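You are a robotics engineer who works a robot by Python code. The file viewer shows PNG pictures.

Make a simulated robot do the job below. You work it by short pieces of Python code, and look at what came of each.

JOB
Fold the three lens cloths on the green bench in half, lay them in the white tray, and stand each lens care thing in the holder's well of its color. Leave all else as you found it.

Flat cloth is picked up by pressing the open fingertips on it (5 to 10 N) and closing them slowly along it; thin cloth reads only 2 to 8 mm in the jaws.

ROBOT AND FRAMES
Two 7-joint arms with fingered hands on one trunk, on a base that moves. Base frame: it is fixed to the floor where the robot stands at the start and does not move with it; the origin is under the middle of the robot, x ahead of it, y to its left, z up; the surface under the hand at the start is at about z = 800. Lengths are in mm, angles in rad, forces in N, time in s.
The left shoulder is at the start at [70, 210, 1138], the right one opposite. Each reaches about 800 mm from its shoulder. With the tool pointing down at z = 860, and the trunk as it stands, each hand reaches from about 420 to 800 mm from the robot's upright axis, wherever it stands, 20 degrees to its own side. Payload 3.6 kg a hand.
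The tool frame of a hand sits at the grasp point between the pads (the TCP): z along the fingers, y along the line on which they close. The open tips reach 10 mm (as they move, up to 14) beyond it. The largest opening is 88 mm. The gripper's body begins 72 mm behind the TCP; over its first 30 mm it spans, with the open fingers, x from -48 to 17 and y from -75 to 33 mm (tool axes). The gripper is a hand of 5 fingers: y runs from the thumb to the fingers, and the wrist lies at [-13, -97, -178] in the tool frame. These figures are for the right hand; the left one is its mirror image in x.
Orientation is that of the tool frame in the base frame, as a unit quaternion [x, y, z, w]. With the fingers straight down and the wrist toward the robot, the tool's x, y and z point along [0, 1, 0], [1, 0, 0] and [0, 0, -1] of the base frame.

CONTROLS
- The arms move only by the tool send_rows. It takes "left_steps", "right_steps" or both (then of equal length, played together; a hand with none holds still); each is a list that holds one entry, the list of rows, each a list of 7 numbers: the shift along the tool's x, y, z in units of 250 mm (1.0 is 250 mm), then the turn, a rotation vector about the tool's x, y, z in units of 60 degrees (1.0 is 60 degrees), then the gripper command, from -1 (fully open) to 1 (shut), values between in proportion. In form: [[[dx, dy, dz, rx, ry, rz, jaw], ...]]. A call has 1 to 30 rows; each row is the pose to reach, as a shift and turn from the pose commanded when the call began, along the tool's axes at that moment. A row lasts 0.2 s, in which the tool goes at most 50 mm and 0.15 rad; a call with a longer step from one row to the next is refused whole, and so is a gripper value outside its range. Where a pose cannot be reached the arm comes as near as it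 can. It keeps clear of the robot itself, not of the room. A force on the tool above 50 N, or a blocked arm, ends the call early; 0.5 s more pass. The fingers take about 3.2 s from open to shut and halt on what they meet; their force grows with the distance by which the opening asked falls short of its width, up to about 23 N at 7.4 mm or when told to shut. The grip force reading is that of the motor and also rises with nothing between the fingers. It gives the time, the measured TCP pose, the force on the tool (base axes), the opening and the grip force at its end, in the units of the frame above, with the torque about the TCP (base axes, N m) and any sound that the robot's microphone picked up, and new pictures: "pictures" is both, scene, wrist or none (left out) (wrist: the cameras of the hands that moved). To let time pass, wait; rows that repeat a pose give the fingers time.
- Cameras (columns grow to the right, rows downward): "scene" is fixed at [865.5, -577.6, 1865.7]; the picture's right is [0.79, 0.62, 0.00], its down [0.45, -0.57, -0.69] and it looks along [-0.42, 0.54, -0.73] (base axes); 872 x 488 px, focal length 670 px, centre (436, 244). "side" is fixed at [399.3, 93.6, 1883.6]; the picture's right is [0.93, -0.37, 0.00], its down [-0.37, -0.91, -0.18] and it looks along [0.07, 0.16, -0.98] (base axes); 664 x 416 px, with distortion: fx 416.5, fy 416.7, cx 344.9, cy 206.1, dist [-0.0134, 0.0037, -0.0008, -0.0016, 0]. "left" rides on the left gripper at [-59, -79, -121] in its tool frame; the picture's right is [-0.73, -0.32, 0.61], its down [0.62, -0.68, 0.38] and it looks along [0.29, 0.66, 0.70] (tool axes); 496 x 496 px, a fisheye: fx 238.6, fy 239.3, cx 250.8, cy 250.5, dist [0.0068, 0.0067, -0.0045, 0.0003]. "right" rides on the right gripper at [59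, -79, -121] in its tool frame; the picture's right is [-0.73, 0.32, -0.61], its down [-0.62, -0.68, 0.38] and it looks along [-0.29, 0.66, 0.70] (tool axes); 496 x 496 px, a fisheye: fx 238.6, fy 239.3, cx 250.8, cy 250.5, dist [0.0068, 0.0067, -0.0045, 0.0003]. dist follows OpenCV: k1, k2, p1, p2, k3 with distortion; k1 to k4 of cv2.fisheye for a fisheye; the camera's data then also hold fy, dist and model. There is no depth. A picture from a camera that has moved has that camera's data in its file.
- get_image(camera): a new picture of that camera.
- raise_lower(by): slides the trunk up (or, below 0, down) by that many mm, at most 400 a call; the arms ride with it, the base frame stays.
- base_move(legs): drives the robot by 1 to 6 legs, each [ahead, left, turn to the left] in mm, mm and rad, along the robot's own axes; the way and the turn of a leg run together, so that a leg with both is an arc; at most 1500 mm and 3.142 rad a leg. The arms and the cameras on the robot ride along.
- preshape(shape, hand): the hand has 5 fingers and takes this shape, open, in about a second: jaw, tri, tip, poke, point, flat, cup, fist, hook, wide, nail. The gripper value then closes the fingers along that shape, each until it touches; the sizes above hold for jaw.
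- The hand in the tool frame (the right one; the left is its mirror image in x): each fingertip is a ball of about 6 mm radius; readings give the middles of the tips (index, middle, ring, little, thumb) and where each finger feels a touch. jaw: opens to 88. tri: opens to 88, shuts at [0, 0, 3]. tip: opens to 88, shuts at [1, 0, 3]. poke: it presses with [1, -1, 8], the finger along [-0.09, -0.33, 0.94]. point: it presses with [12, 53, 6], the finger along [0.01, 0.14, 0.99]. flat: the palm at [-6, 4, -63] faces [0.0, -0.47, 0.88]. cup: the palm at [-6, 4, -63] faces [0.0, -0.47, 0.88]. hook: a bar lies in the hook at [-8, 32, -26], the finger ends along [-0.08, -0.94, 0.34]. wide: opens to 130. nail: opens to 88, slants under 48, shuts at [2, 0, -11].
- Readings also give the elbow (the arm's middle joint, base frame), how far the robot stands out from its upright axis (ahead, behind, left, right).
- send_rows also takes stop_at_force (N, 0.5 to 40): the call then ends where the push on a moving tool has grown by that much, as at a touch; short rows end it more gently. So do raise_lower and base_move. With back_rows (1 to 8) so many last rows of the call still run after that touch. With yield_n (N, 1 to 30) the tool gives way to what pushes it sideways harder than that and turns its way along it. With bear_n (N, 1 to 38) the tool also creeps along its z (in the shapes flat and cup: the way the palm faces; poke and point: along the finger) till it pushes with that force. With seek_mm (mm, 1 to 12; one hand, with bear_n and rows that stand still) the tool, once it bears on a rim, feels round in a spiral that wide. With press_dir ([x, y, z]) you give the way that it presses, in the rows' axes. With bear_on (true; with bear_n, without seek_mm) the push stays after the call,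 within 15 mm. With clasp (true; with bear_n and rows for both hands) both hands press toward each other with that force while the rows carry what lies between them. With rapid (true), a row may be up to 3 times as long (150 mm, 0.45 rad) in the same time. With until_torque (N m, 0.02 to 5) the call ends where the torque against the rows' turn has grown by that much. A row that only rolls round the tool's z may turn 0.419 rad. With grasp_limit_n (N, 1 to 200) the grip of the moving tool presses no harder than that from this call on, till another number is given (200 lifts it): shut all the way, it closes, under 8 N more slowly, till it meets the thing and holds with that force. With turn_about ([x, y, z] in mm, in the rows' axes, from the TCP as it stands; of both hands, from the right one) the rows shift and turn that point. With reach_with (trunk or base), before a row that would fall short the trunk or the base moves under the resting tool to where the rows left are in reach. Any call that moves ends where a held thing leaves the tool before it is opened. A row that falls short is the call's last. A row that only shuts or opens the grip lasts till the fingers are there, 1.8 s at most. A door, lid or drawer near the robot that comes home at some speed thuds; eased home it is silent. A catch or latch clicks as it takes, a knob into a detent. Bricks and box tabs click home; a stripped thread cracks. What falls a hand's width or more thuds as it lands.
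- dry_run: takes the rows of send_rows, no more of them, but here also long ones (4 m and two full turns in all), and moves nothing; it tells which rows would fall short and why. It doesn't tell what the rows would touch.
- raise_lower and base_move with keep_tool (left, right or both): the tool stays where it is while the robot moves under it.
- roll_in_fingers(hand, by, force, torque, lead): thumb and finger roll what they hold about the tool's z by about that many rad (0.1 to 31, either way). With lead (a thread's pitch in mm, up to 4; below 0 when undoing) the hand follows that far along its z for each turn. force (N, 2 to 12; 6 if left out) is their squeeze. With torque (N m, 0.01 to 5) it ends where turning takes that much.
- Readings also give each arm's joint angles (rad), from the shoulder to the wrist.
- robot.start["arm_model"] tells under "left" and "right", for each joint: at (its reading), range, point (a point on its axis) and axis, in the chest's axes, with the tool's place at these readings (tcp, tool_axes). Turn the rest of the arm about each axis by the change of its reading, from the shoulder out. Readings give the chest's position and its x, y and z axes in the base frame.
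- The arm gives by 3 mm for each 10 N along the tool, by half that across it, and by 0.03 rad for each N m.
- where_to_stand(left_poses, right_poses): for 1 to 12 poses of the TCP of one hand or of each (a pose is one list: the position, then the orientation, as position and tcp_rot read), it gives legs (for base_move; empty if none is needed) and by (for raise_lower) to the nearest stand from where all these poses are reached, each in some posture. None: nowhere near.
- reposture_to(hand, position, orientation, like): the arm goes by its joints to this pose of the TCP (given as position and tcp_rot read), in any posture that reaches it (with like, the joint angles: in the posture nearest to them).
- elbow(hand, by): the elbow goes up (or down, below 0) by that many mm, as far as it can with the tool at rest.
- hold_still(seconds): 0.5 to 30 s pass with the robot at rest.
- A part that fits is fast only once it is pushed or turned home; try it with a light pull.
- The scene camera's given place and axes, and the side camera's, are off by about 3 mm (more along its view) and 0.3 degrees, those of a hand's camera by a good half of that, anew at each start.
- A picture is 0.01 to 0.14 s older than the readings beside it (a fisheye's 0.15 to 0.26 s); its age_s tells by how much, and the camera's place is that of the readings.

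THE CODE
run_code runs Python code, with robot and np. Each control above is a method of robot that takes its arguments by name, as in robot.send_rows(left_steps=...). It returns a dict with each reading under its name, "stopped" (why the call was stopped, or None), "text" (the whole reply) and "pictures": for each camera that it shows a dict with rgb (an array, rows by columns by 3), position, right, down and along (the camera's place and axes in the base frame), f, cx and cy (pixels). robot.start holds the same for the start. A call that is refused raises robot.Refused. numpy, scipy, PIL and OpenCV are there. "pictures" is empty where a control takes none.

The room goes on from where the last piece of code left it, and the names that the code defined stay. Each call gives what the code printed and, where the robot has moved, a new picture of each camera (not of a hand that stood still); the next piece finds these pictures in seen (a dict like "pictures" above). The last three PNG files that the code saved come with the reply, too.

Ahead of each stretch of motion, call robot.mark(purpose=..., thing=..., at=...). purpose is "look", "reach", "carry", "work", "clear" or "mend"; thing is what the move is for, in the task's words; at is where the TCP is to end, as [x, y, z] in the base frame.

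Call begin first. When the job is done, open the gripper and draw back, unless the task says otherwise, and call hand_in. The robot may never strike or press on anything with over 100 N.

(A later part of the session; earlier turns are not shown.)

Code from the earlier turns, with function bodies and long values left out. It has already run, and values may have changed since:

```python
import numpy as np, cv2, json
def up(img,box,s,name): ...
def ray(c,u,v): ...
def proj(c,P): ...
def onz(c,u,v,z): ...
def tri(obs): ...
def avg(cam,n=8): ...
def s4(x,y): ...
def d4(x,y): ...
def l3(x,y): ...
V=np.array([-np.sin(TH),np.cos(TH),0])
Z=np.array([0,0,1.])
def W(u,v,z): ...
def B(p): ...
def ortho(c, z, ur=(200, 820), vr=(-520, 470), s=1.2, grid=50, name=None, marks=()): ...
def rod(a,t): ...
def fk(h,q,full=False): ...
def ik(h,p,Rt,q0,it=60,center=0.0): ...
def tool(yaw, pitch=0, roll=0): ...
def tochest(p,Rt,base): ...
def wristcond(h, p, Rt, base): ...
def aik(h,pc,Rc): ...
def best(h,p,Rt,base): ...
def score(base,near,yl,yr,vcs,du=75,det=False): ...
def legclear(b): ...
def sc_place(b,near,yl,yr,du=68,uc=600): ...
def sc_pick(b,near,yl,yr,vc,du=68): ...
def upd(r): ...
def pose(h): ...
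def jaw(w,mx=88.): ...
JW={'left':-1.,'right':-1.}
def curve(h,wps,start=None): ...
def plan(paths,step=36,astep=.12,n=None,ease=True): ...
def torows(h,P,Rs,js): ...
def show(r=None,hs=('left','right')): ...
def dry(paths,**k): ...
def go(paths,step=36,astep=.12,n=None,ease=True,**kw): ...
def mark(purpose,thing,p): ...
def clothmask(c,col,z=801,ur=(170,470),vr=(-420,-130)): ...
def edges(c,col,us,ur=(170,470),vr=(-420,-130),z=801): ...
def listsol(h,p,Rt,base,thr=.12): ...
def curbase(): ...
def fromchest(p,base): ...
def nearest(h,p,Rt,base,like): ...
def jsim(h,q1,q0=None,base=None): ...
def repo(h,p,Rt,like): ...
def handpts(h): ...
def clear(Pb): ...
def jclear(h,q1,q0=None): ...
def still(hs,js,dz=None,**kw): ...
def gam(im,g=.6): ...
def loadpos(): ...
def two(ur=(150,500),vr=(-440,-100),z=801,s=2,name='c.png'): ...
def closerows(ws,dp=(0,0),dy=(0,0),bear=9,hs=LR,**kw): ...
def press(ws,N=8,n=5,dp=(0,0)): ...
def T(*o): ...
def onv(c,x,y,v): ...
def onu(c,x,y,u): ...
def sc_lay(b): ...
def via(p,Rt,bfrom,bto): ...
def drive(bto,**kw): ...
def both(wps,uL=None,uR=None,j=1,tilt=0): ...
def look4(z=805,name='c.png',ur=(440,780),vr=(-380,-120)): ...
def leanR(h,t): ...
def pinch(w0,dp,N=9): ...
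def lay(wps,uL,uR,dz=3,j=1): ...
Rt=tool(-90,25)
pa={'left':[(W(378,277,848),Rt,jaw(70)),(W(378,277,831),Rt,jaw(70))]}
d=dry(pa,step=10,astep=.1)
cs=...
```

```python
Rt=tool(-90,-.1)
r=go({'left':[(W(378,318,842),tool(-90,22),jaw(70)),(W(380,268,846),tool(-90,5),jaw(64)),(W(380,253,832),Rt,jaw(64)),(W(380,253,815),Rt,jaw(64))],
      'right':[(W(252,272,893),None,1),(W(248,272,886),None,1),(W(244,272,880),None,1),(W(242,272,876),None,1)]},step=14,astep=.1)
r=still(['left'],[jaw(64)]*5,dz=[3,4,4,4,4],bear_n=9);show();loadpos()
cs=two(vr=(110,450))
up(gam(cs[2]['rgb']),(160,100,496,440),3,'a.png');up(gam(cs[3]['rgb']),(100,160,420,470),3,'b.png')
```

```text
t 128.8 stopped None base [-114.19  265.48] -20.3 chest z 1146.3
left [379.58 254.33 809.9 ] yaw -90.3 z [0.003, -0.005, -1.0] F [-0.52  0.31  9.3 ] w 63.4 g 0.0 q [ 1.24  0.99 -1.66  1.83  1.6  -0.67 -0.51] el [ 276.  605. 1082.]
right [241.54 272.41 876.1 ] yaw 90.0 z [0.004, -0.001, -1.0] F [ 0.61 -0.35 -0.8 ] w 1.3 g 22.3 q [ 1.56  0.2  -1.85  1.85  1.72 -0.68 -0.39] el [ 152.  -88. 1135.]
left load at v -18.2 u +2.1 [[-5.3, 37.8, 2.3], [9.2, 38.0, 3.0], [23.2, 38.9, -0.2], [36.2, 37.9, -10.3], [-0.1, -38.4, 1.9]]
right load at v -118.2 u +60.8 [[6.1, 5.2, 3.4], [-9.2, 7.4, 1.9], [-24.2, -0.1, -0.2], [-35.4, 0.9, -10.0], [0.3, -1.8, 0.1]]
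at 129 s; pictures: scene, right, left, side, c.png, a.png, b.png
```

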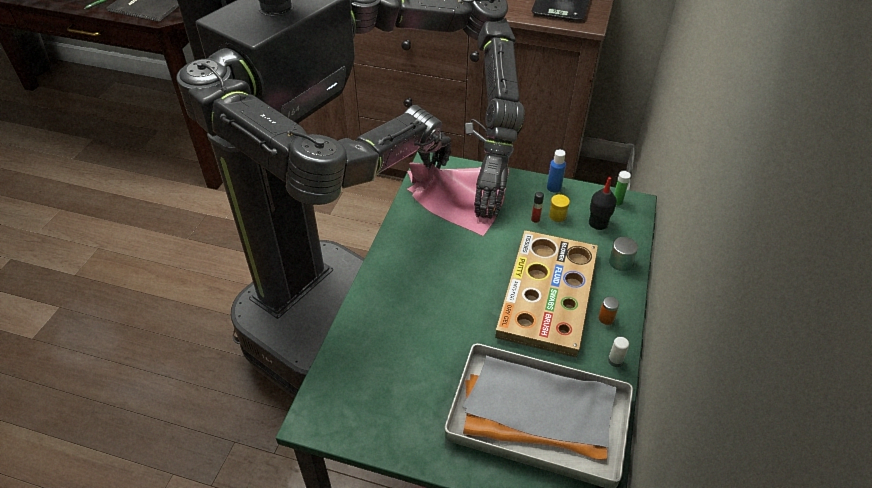

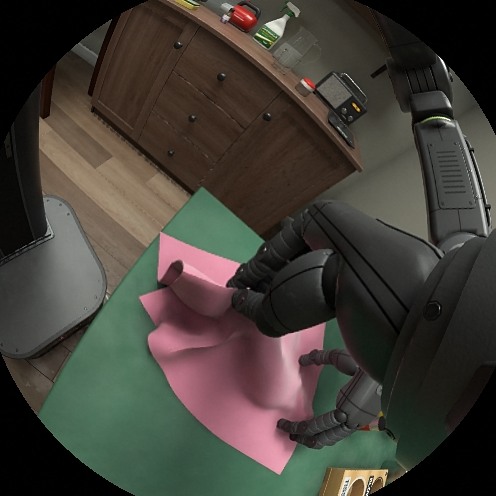

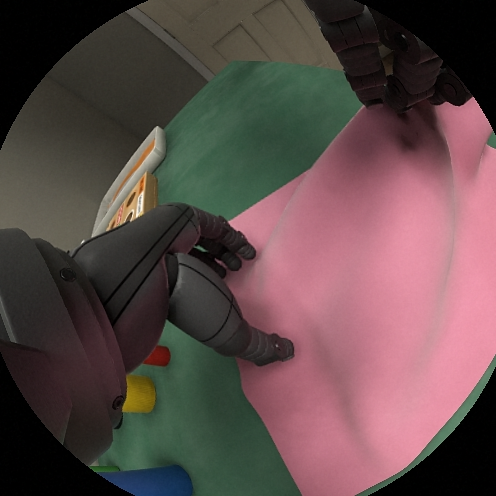

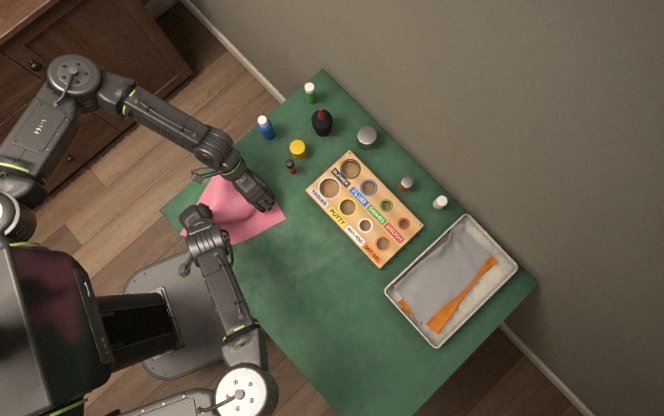

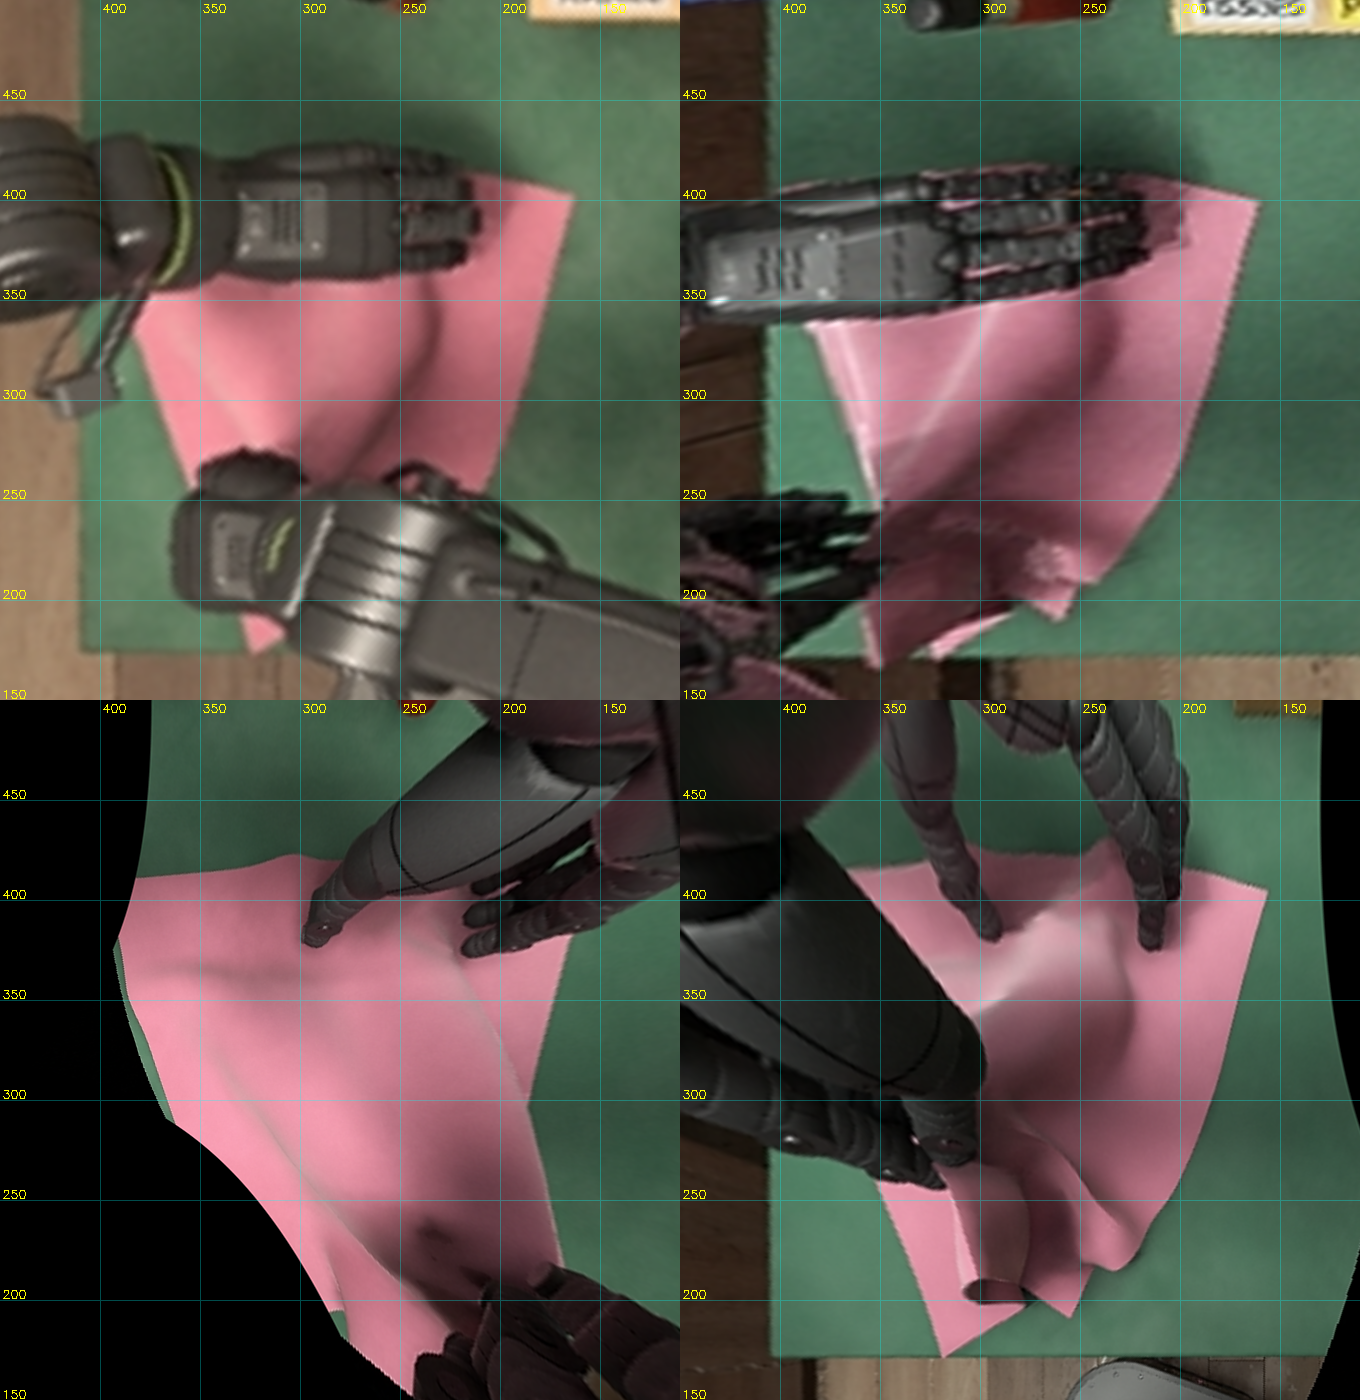

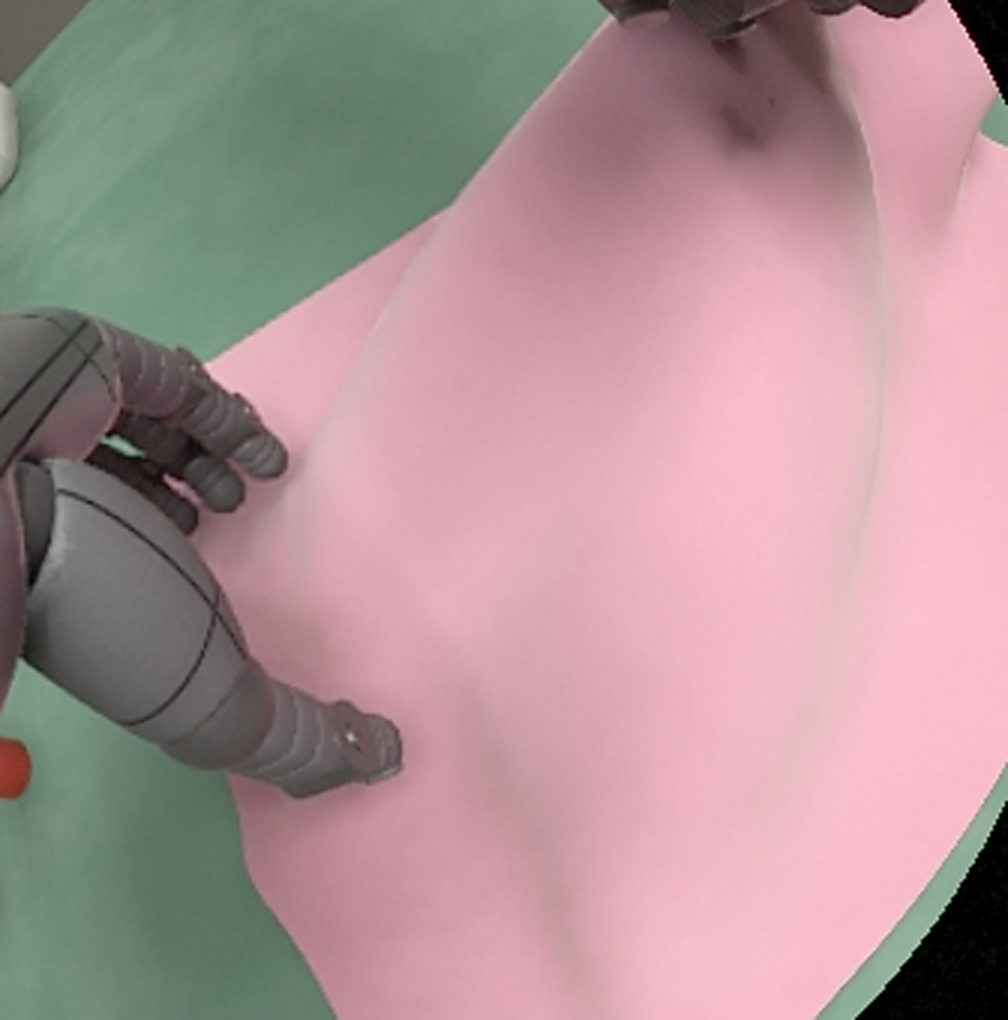

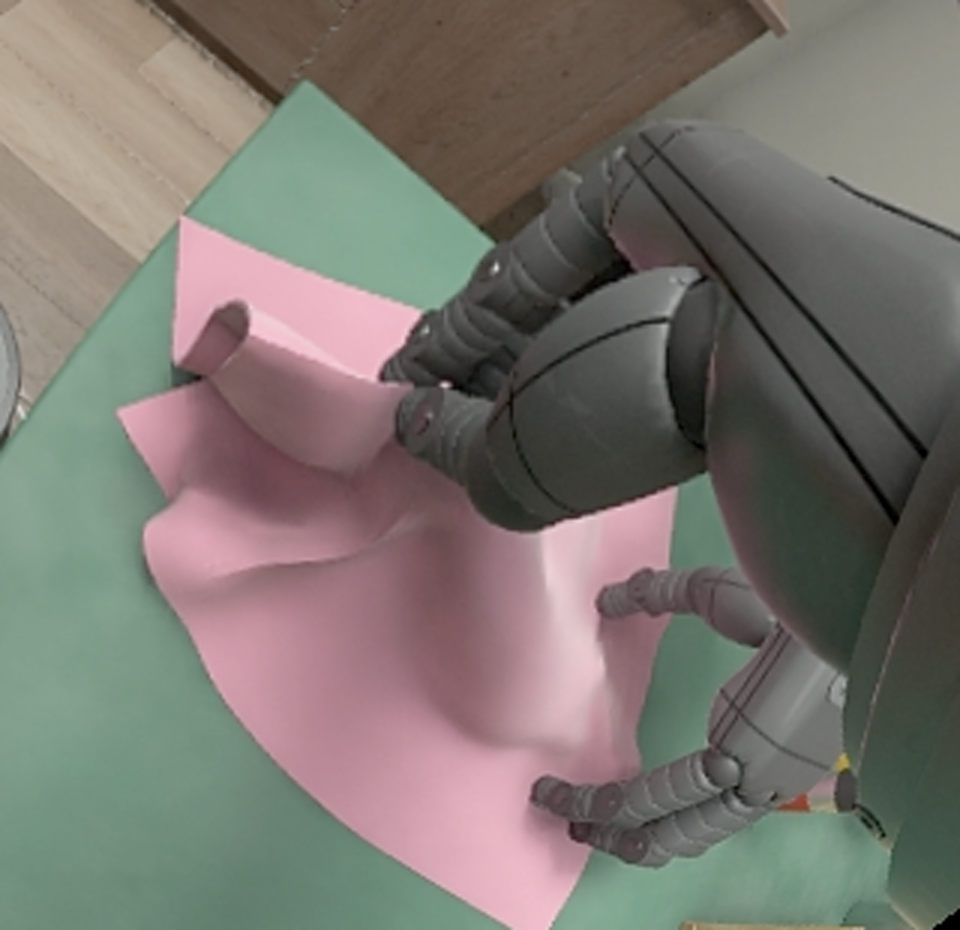

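```python
rows=[[0,-float(s)/250,0,-.15/60,0,0,1.] for s in list(np.linspace(0,25,13)[1:])+[25]*4]
r=upd(robot.send_rows(left_steps=[rows],bear_n=9));JW['left']=1.;show();loadpos()
cs=two(vr=(110,450))
up(gam(cs[2]['rgb']),(160,100,496,440),3,'a.png');up(gam(cs[3]['rgb']),(100,160,420,470),3,'b.png')
```

```text
t 132.6 stopped None base [-114.19  265.48] -20.3 chest z 1146.3
left [380.22 277.41 810.2 ] yaw -90.3 z [0.001, -0.004, -1.0] F [ 0.87 -3.25  8.  ] w 34.0 g 23.0 q [ 1.23  1.05 -1.64  1.85  1.65 -0.68 -0.59] el [ 266.  622. 1085.]
right [241.69 271.71 876.2 ] yaw 90.0 z [0.004, -0.001, -1.0] F [-0.08  0.35 -0.3 ] w 1.3 g 23.5 q [ 1.56  0.2  -1.85  1.85  1.72 -0.68 -0.39] el [ 152.  -88. 1136.]
left load at v -38.5 u +9.0 [[-4.5, 26.7, 3.8], [8.9, 42.8, 3.4], [24.2, 22.6, 0.6], [37.8, 23.5, -8.5], [-2.5, 4.5, -2.5]]
right load at v +67.8 u -80.7 [[6.1, 5.2, 3.4], [-9.2, 7.4, 1.9], [-24.2, -0.1, -0.2], [-35.4, 0.9, -10.0], [0.3, -1.8, 0.1]]
at 133 s; pictures: scene, left, side, c.png, a.png, b.png
```

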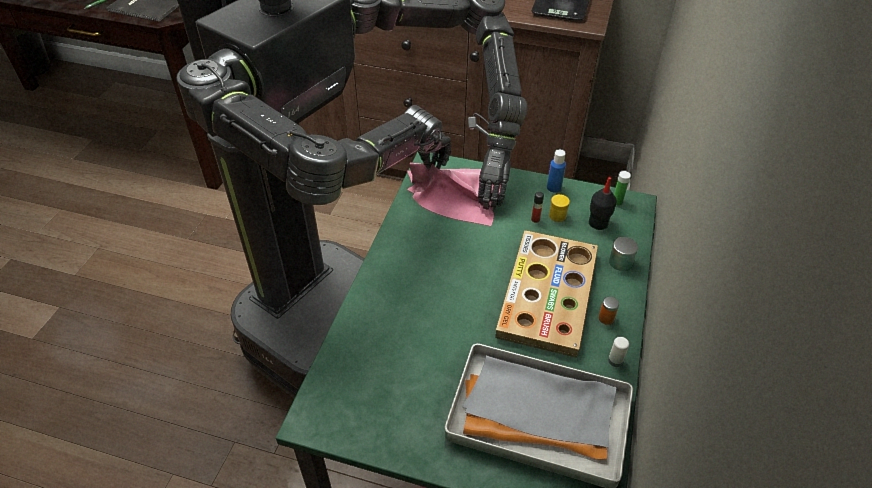

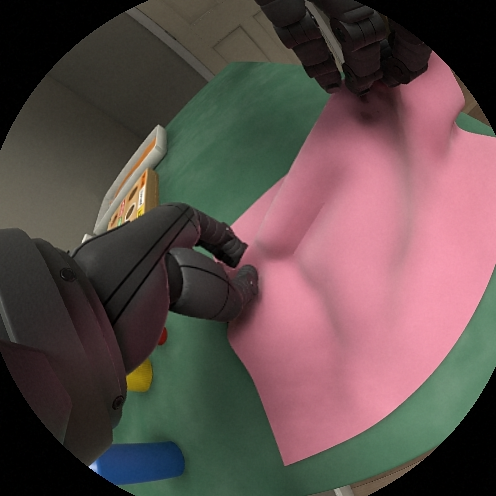

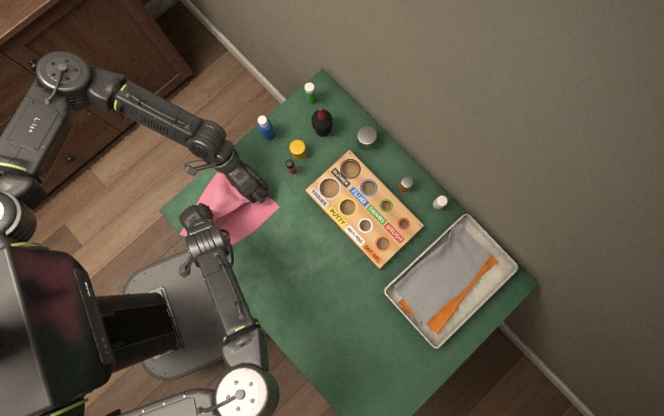

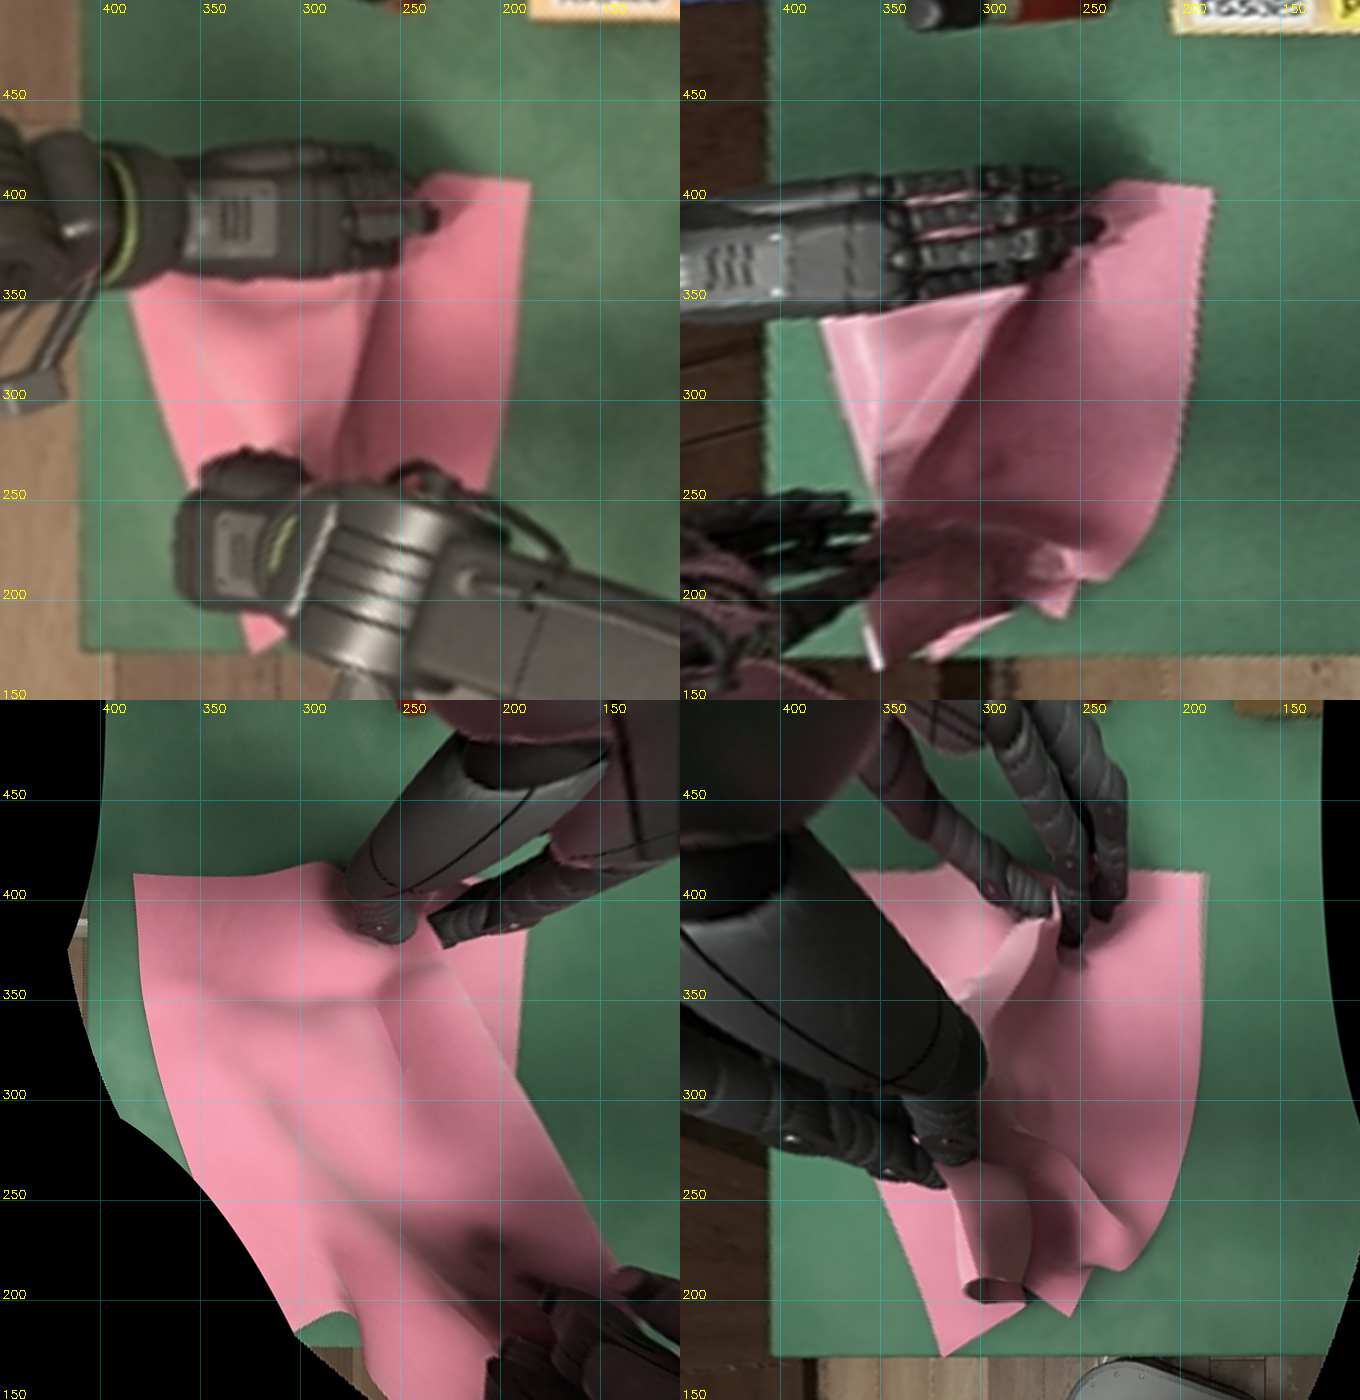

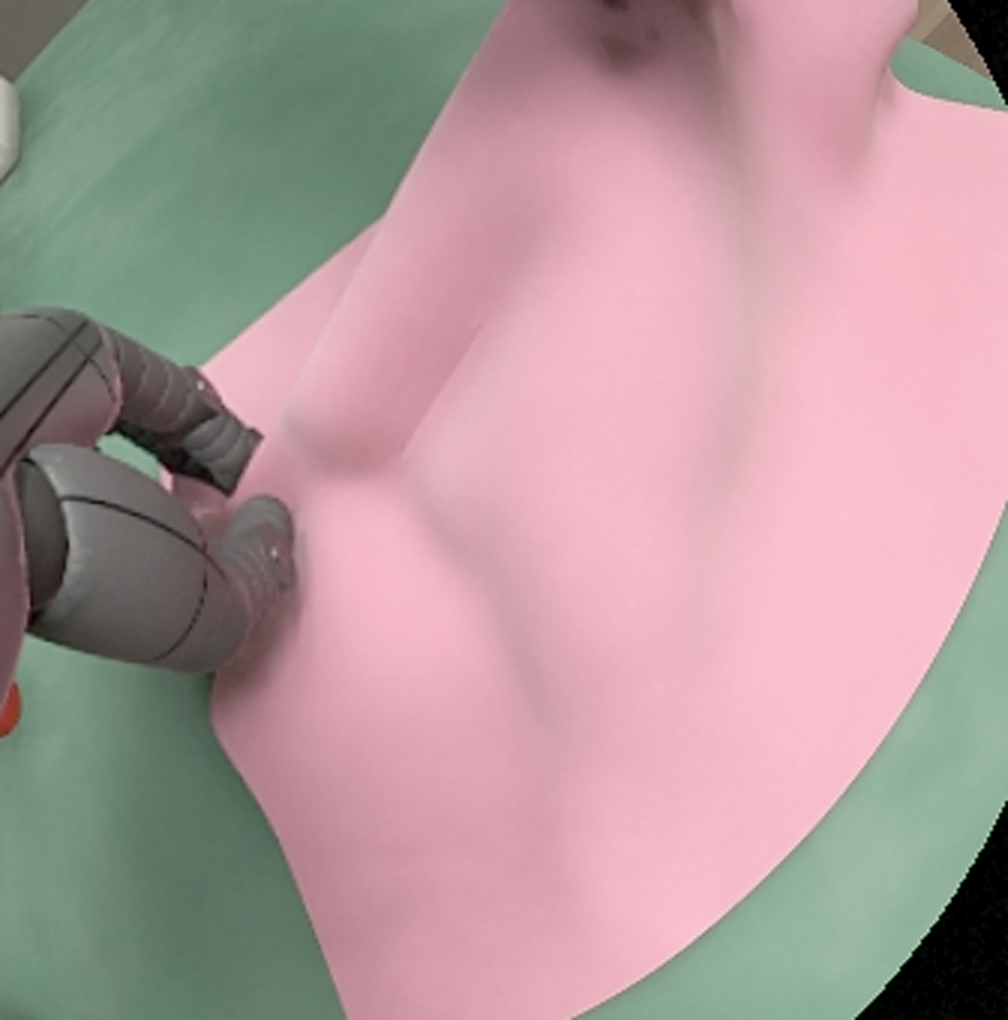

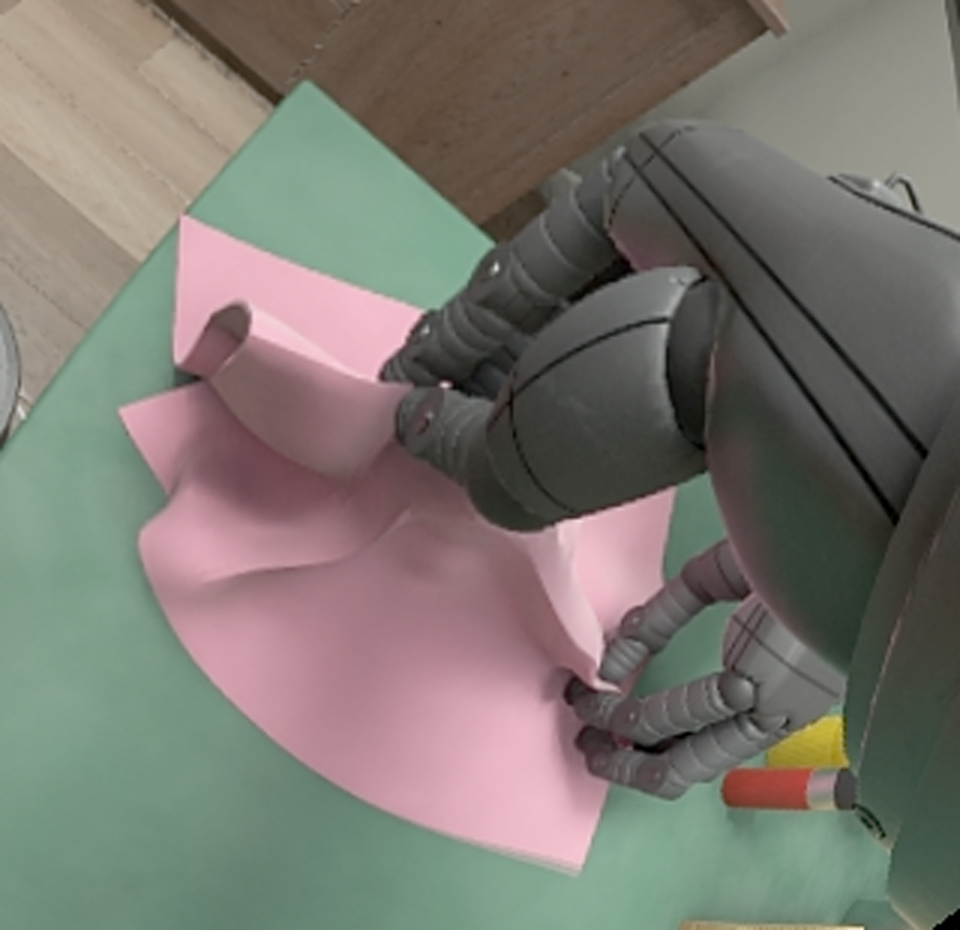

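```python
r=still(['left'],[1]*8,dz=[-1,-2,-2.5,-2.5,-2.5,-2.5,-2.5,-2.5]);show();loadpos()
cs=two(vr=(110,450))
up(gam(cs[2]['rgb']),(160,100,496,440),3,'a.png');up(gam(cs[3]['rgb']),(100,160,420,470),3,'b.png')
```

```text
t 135.2 stopped None base [-114.19  265.48] -20.3 chest z 1146.3
left [379.96 278.91 810.8 ] yaw -90.2 z [-0.002, -0.008, -1.0] F [ 0.36 -1.54  4.  ] w 19.8 g 23.0 q [ 1.22  1.06 -1.64  1.86  1.65 -0.68 -0.59] el [ 264.  624. 1085.]
right [241.93 272.04 876.2 ] yaw 90.0 z [0.004, -0.001, -1.0] F [0.02 0.32 0.2 ] w 1.3 g 22.7 q [ 1.56  0.2  -1.85  1.85  1.72 -0.68 -0.39] el [ 152.  -88. 1136.]
left load at v -45.4 u +19.7 [[-5.5, 23.3, 2.8], [8.3, 28.0, 2.7], [22.3, 21.8, 0.7], [35.9, 25.2, -10.1], [-3.9, 14.7, -6.6]]
right load at v -194.7 u +84.2 [[6.1, 5.2, 3.4], [-9.2, 7.4, 1.9], [-24.2, -0.1, -0.2], [-35.4, 0.9, -10.0], [0.3, -1.8, 0.1]]
at 135 s; pictures: scene, left, side, c.png, a.png, b.png
```

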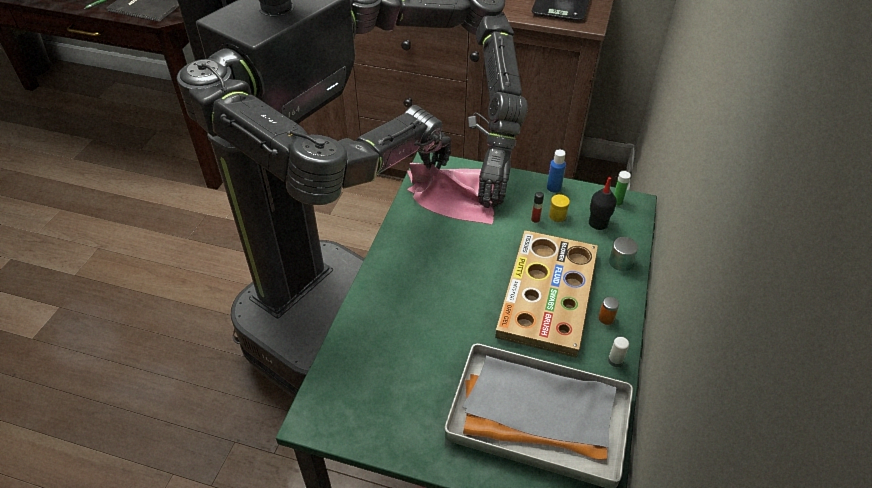

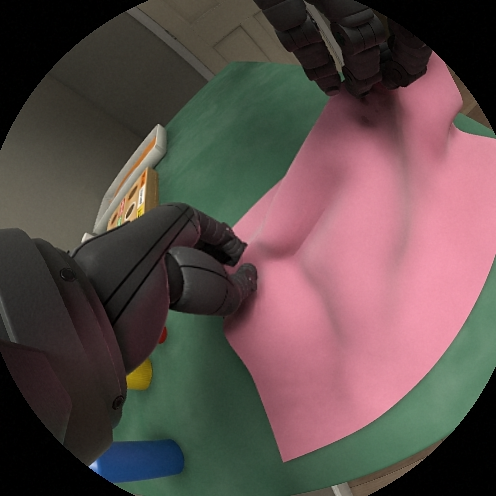

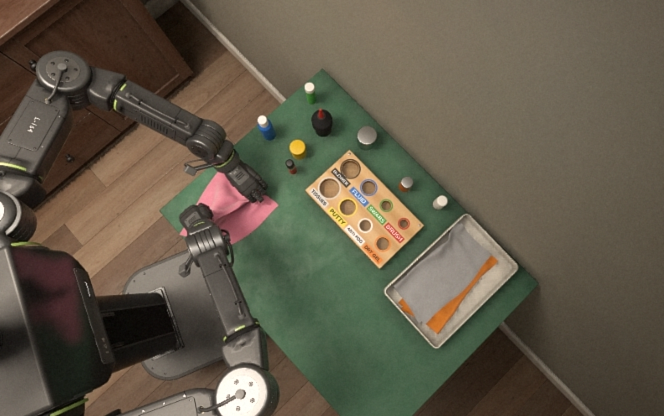

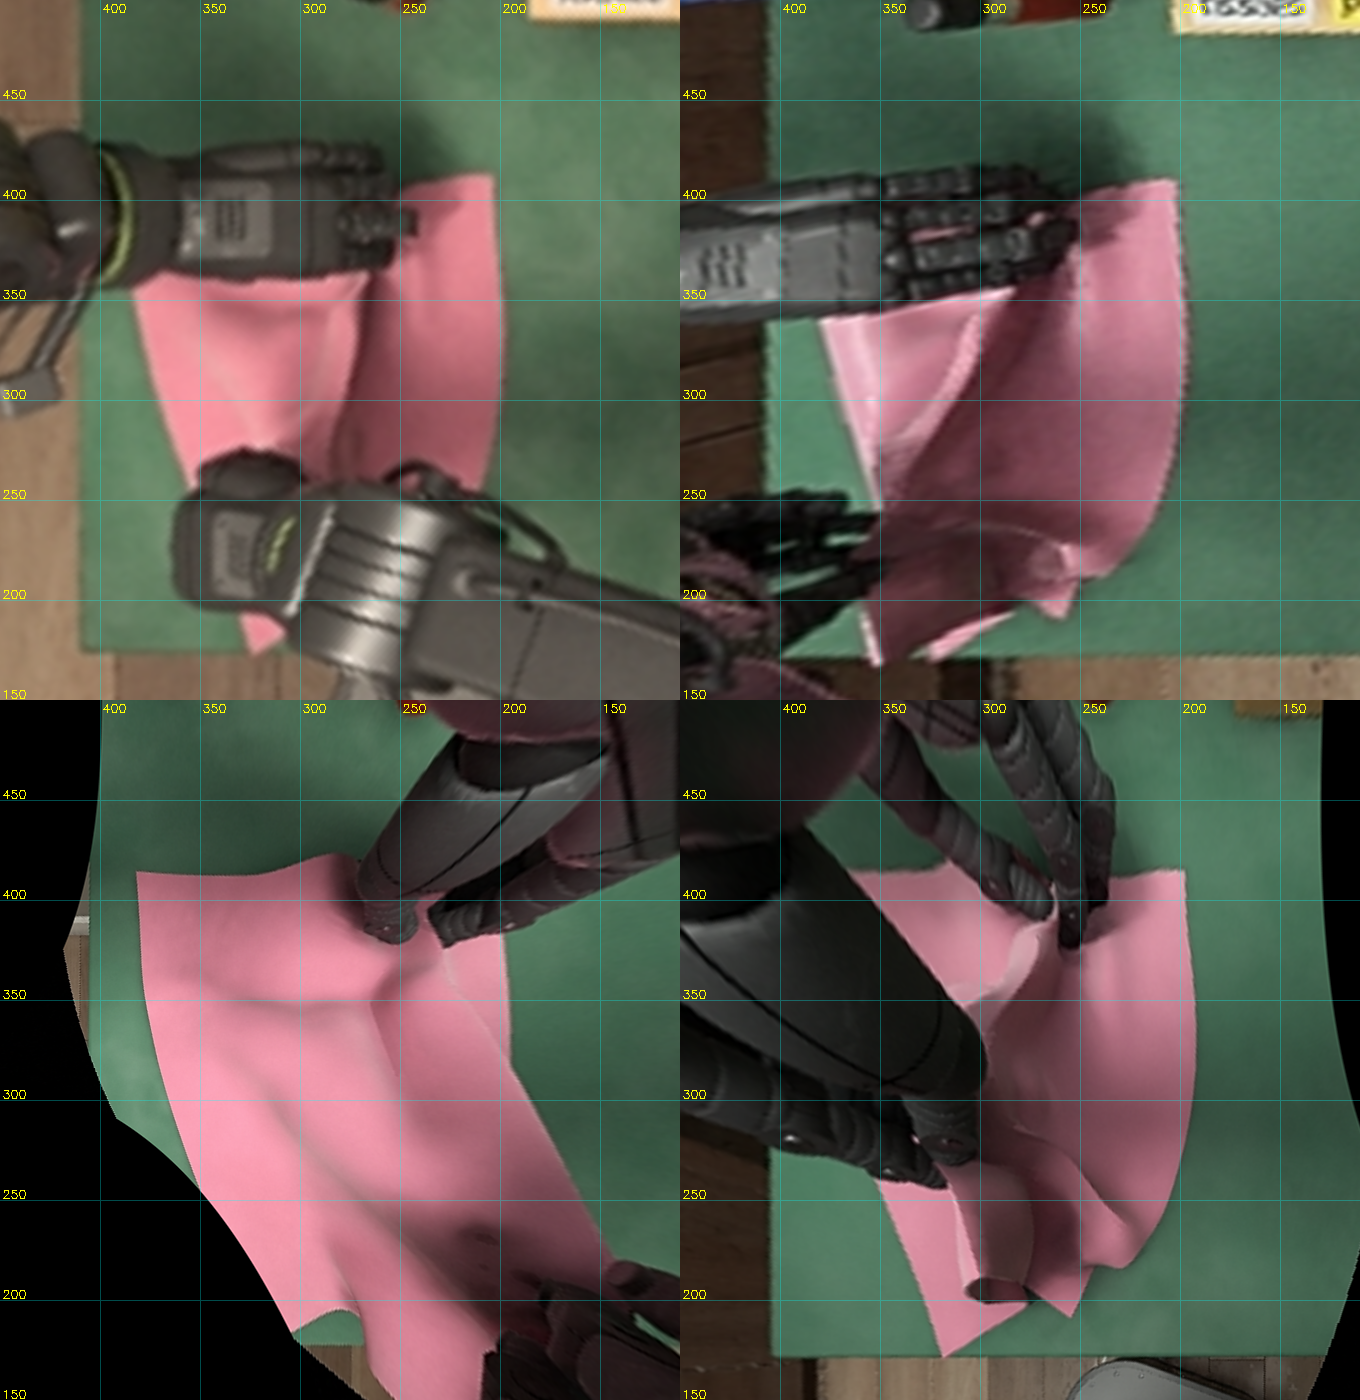

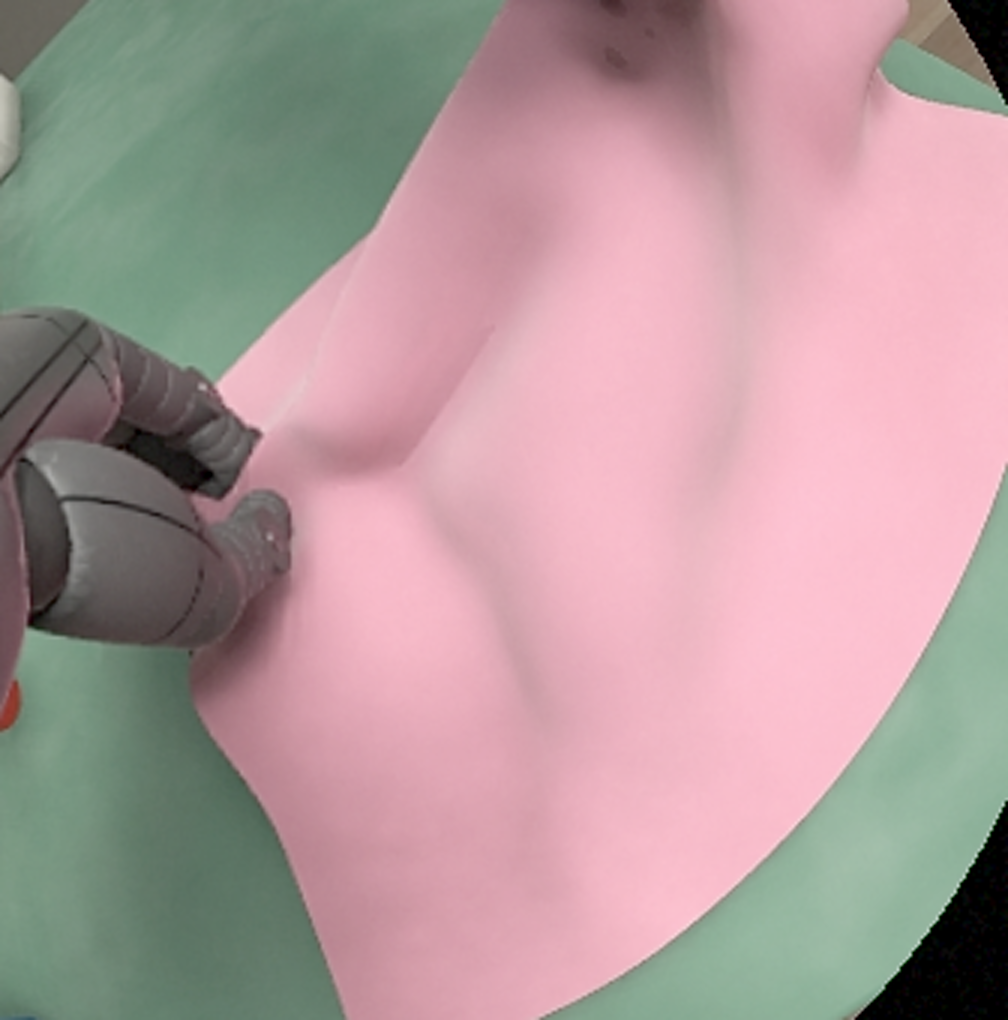

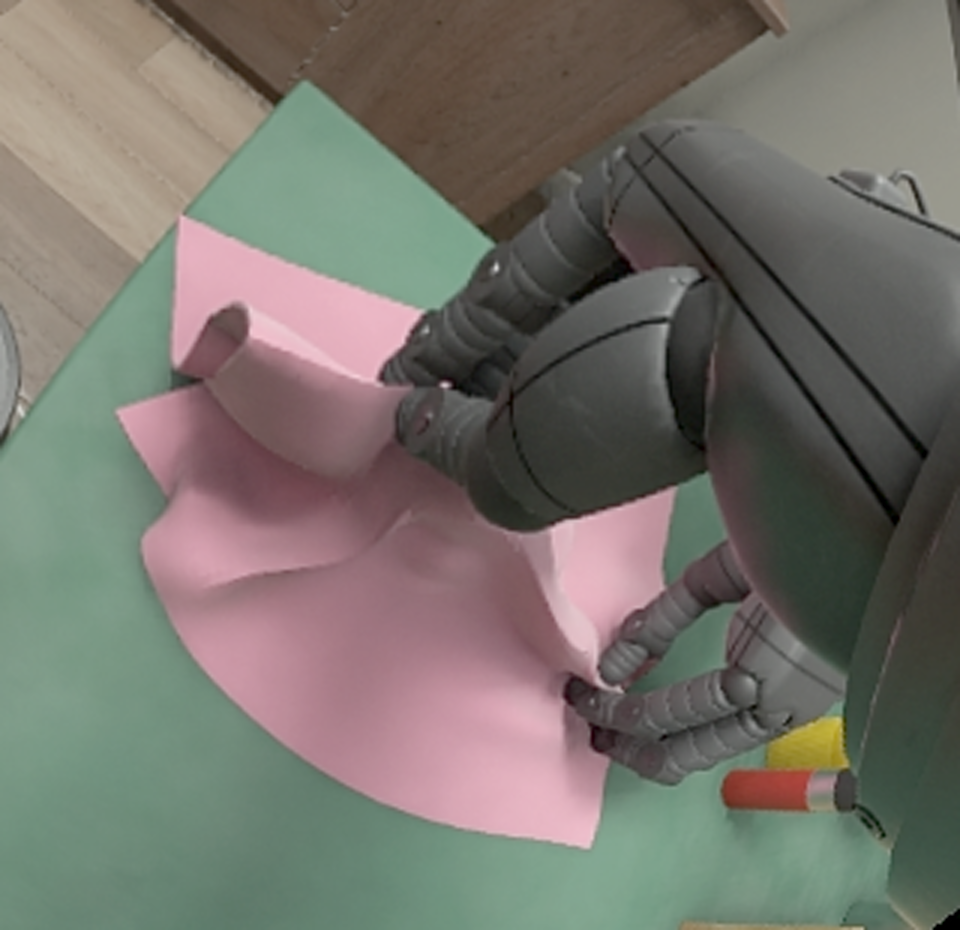

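```python
mark('mend','pink lens cloth',W(380,290,810))
ws=np.linspace(14,84,13)[1:]
rows=[[0,float(14*(i+1)/12)/250,0,.5/60,0,0,jaw(w)] for i,w in enumerate(ws)];rows+=rows[-1:]*2
r=upd(robot.send_rows(left_steps=[rows],bear_n=6));JW['left']=jaw(84);show();loadpos()
cs=two(vr=(110,450))
up(gam(cs[2]['rgb']),(160,100,496,440),3,'a.png');up(gam(cs[3]['rgb']),(100,160,420,470),3,'b.png')
```

```text
t 138.6 stopped None base [-114.19  265.48] -20.3 chest z 1146.4
left [379.58 264.11 810.  ] yaw -90.2 z [0.002, -0.0, -1.0] F [ 0.17 -2.    5.5 ] w 83.8 g 0.1 q [ 1.23  1.02 -1.64  1.85  1.61 -0.68 -0.53] el [ 272.  613. 1082.]
right [241.8  271.99 876.3 ] yaw 90.0 z [0.004, -0.001, -1.0] F [-0.07 -0.19 -0.4 ] w 1.3 g 22.8 q [ 1.56  0.2  -1.85  1.85  1.72 -0.68 -0.39] el [ 152.  -88. 1136.]
left load at v -69.8 u +13.4 [[-4.8, 43.8, 3.3], [9.4, 52.3, 3.2], [23.1, 48.1, 0.5], [35.7, 44.1, -14.4], [-0.4, -49.3, 0.5]]
right load at v -121.1 u -101.7 [[6.1, 5.2, 3.4], [-9.2, 7.4, 1.9], [-24.2, -0.1, -0.2], [-35.4, 0.9, -10.0], [0.3, -1.8, 0.1]]
at 139 s; pictures: scene, left, side, c.png, a.png, b.png
```

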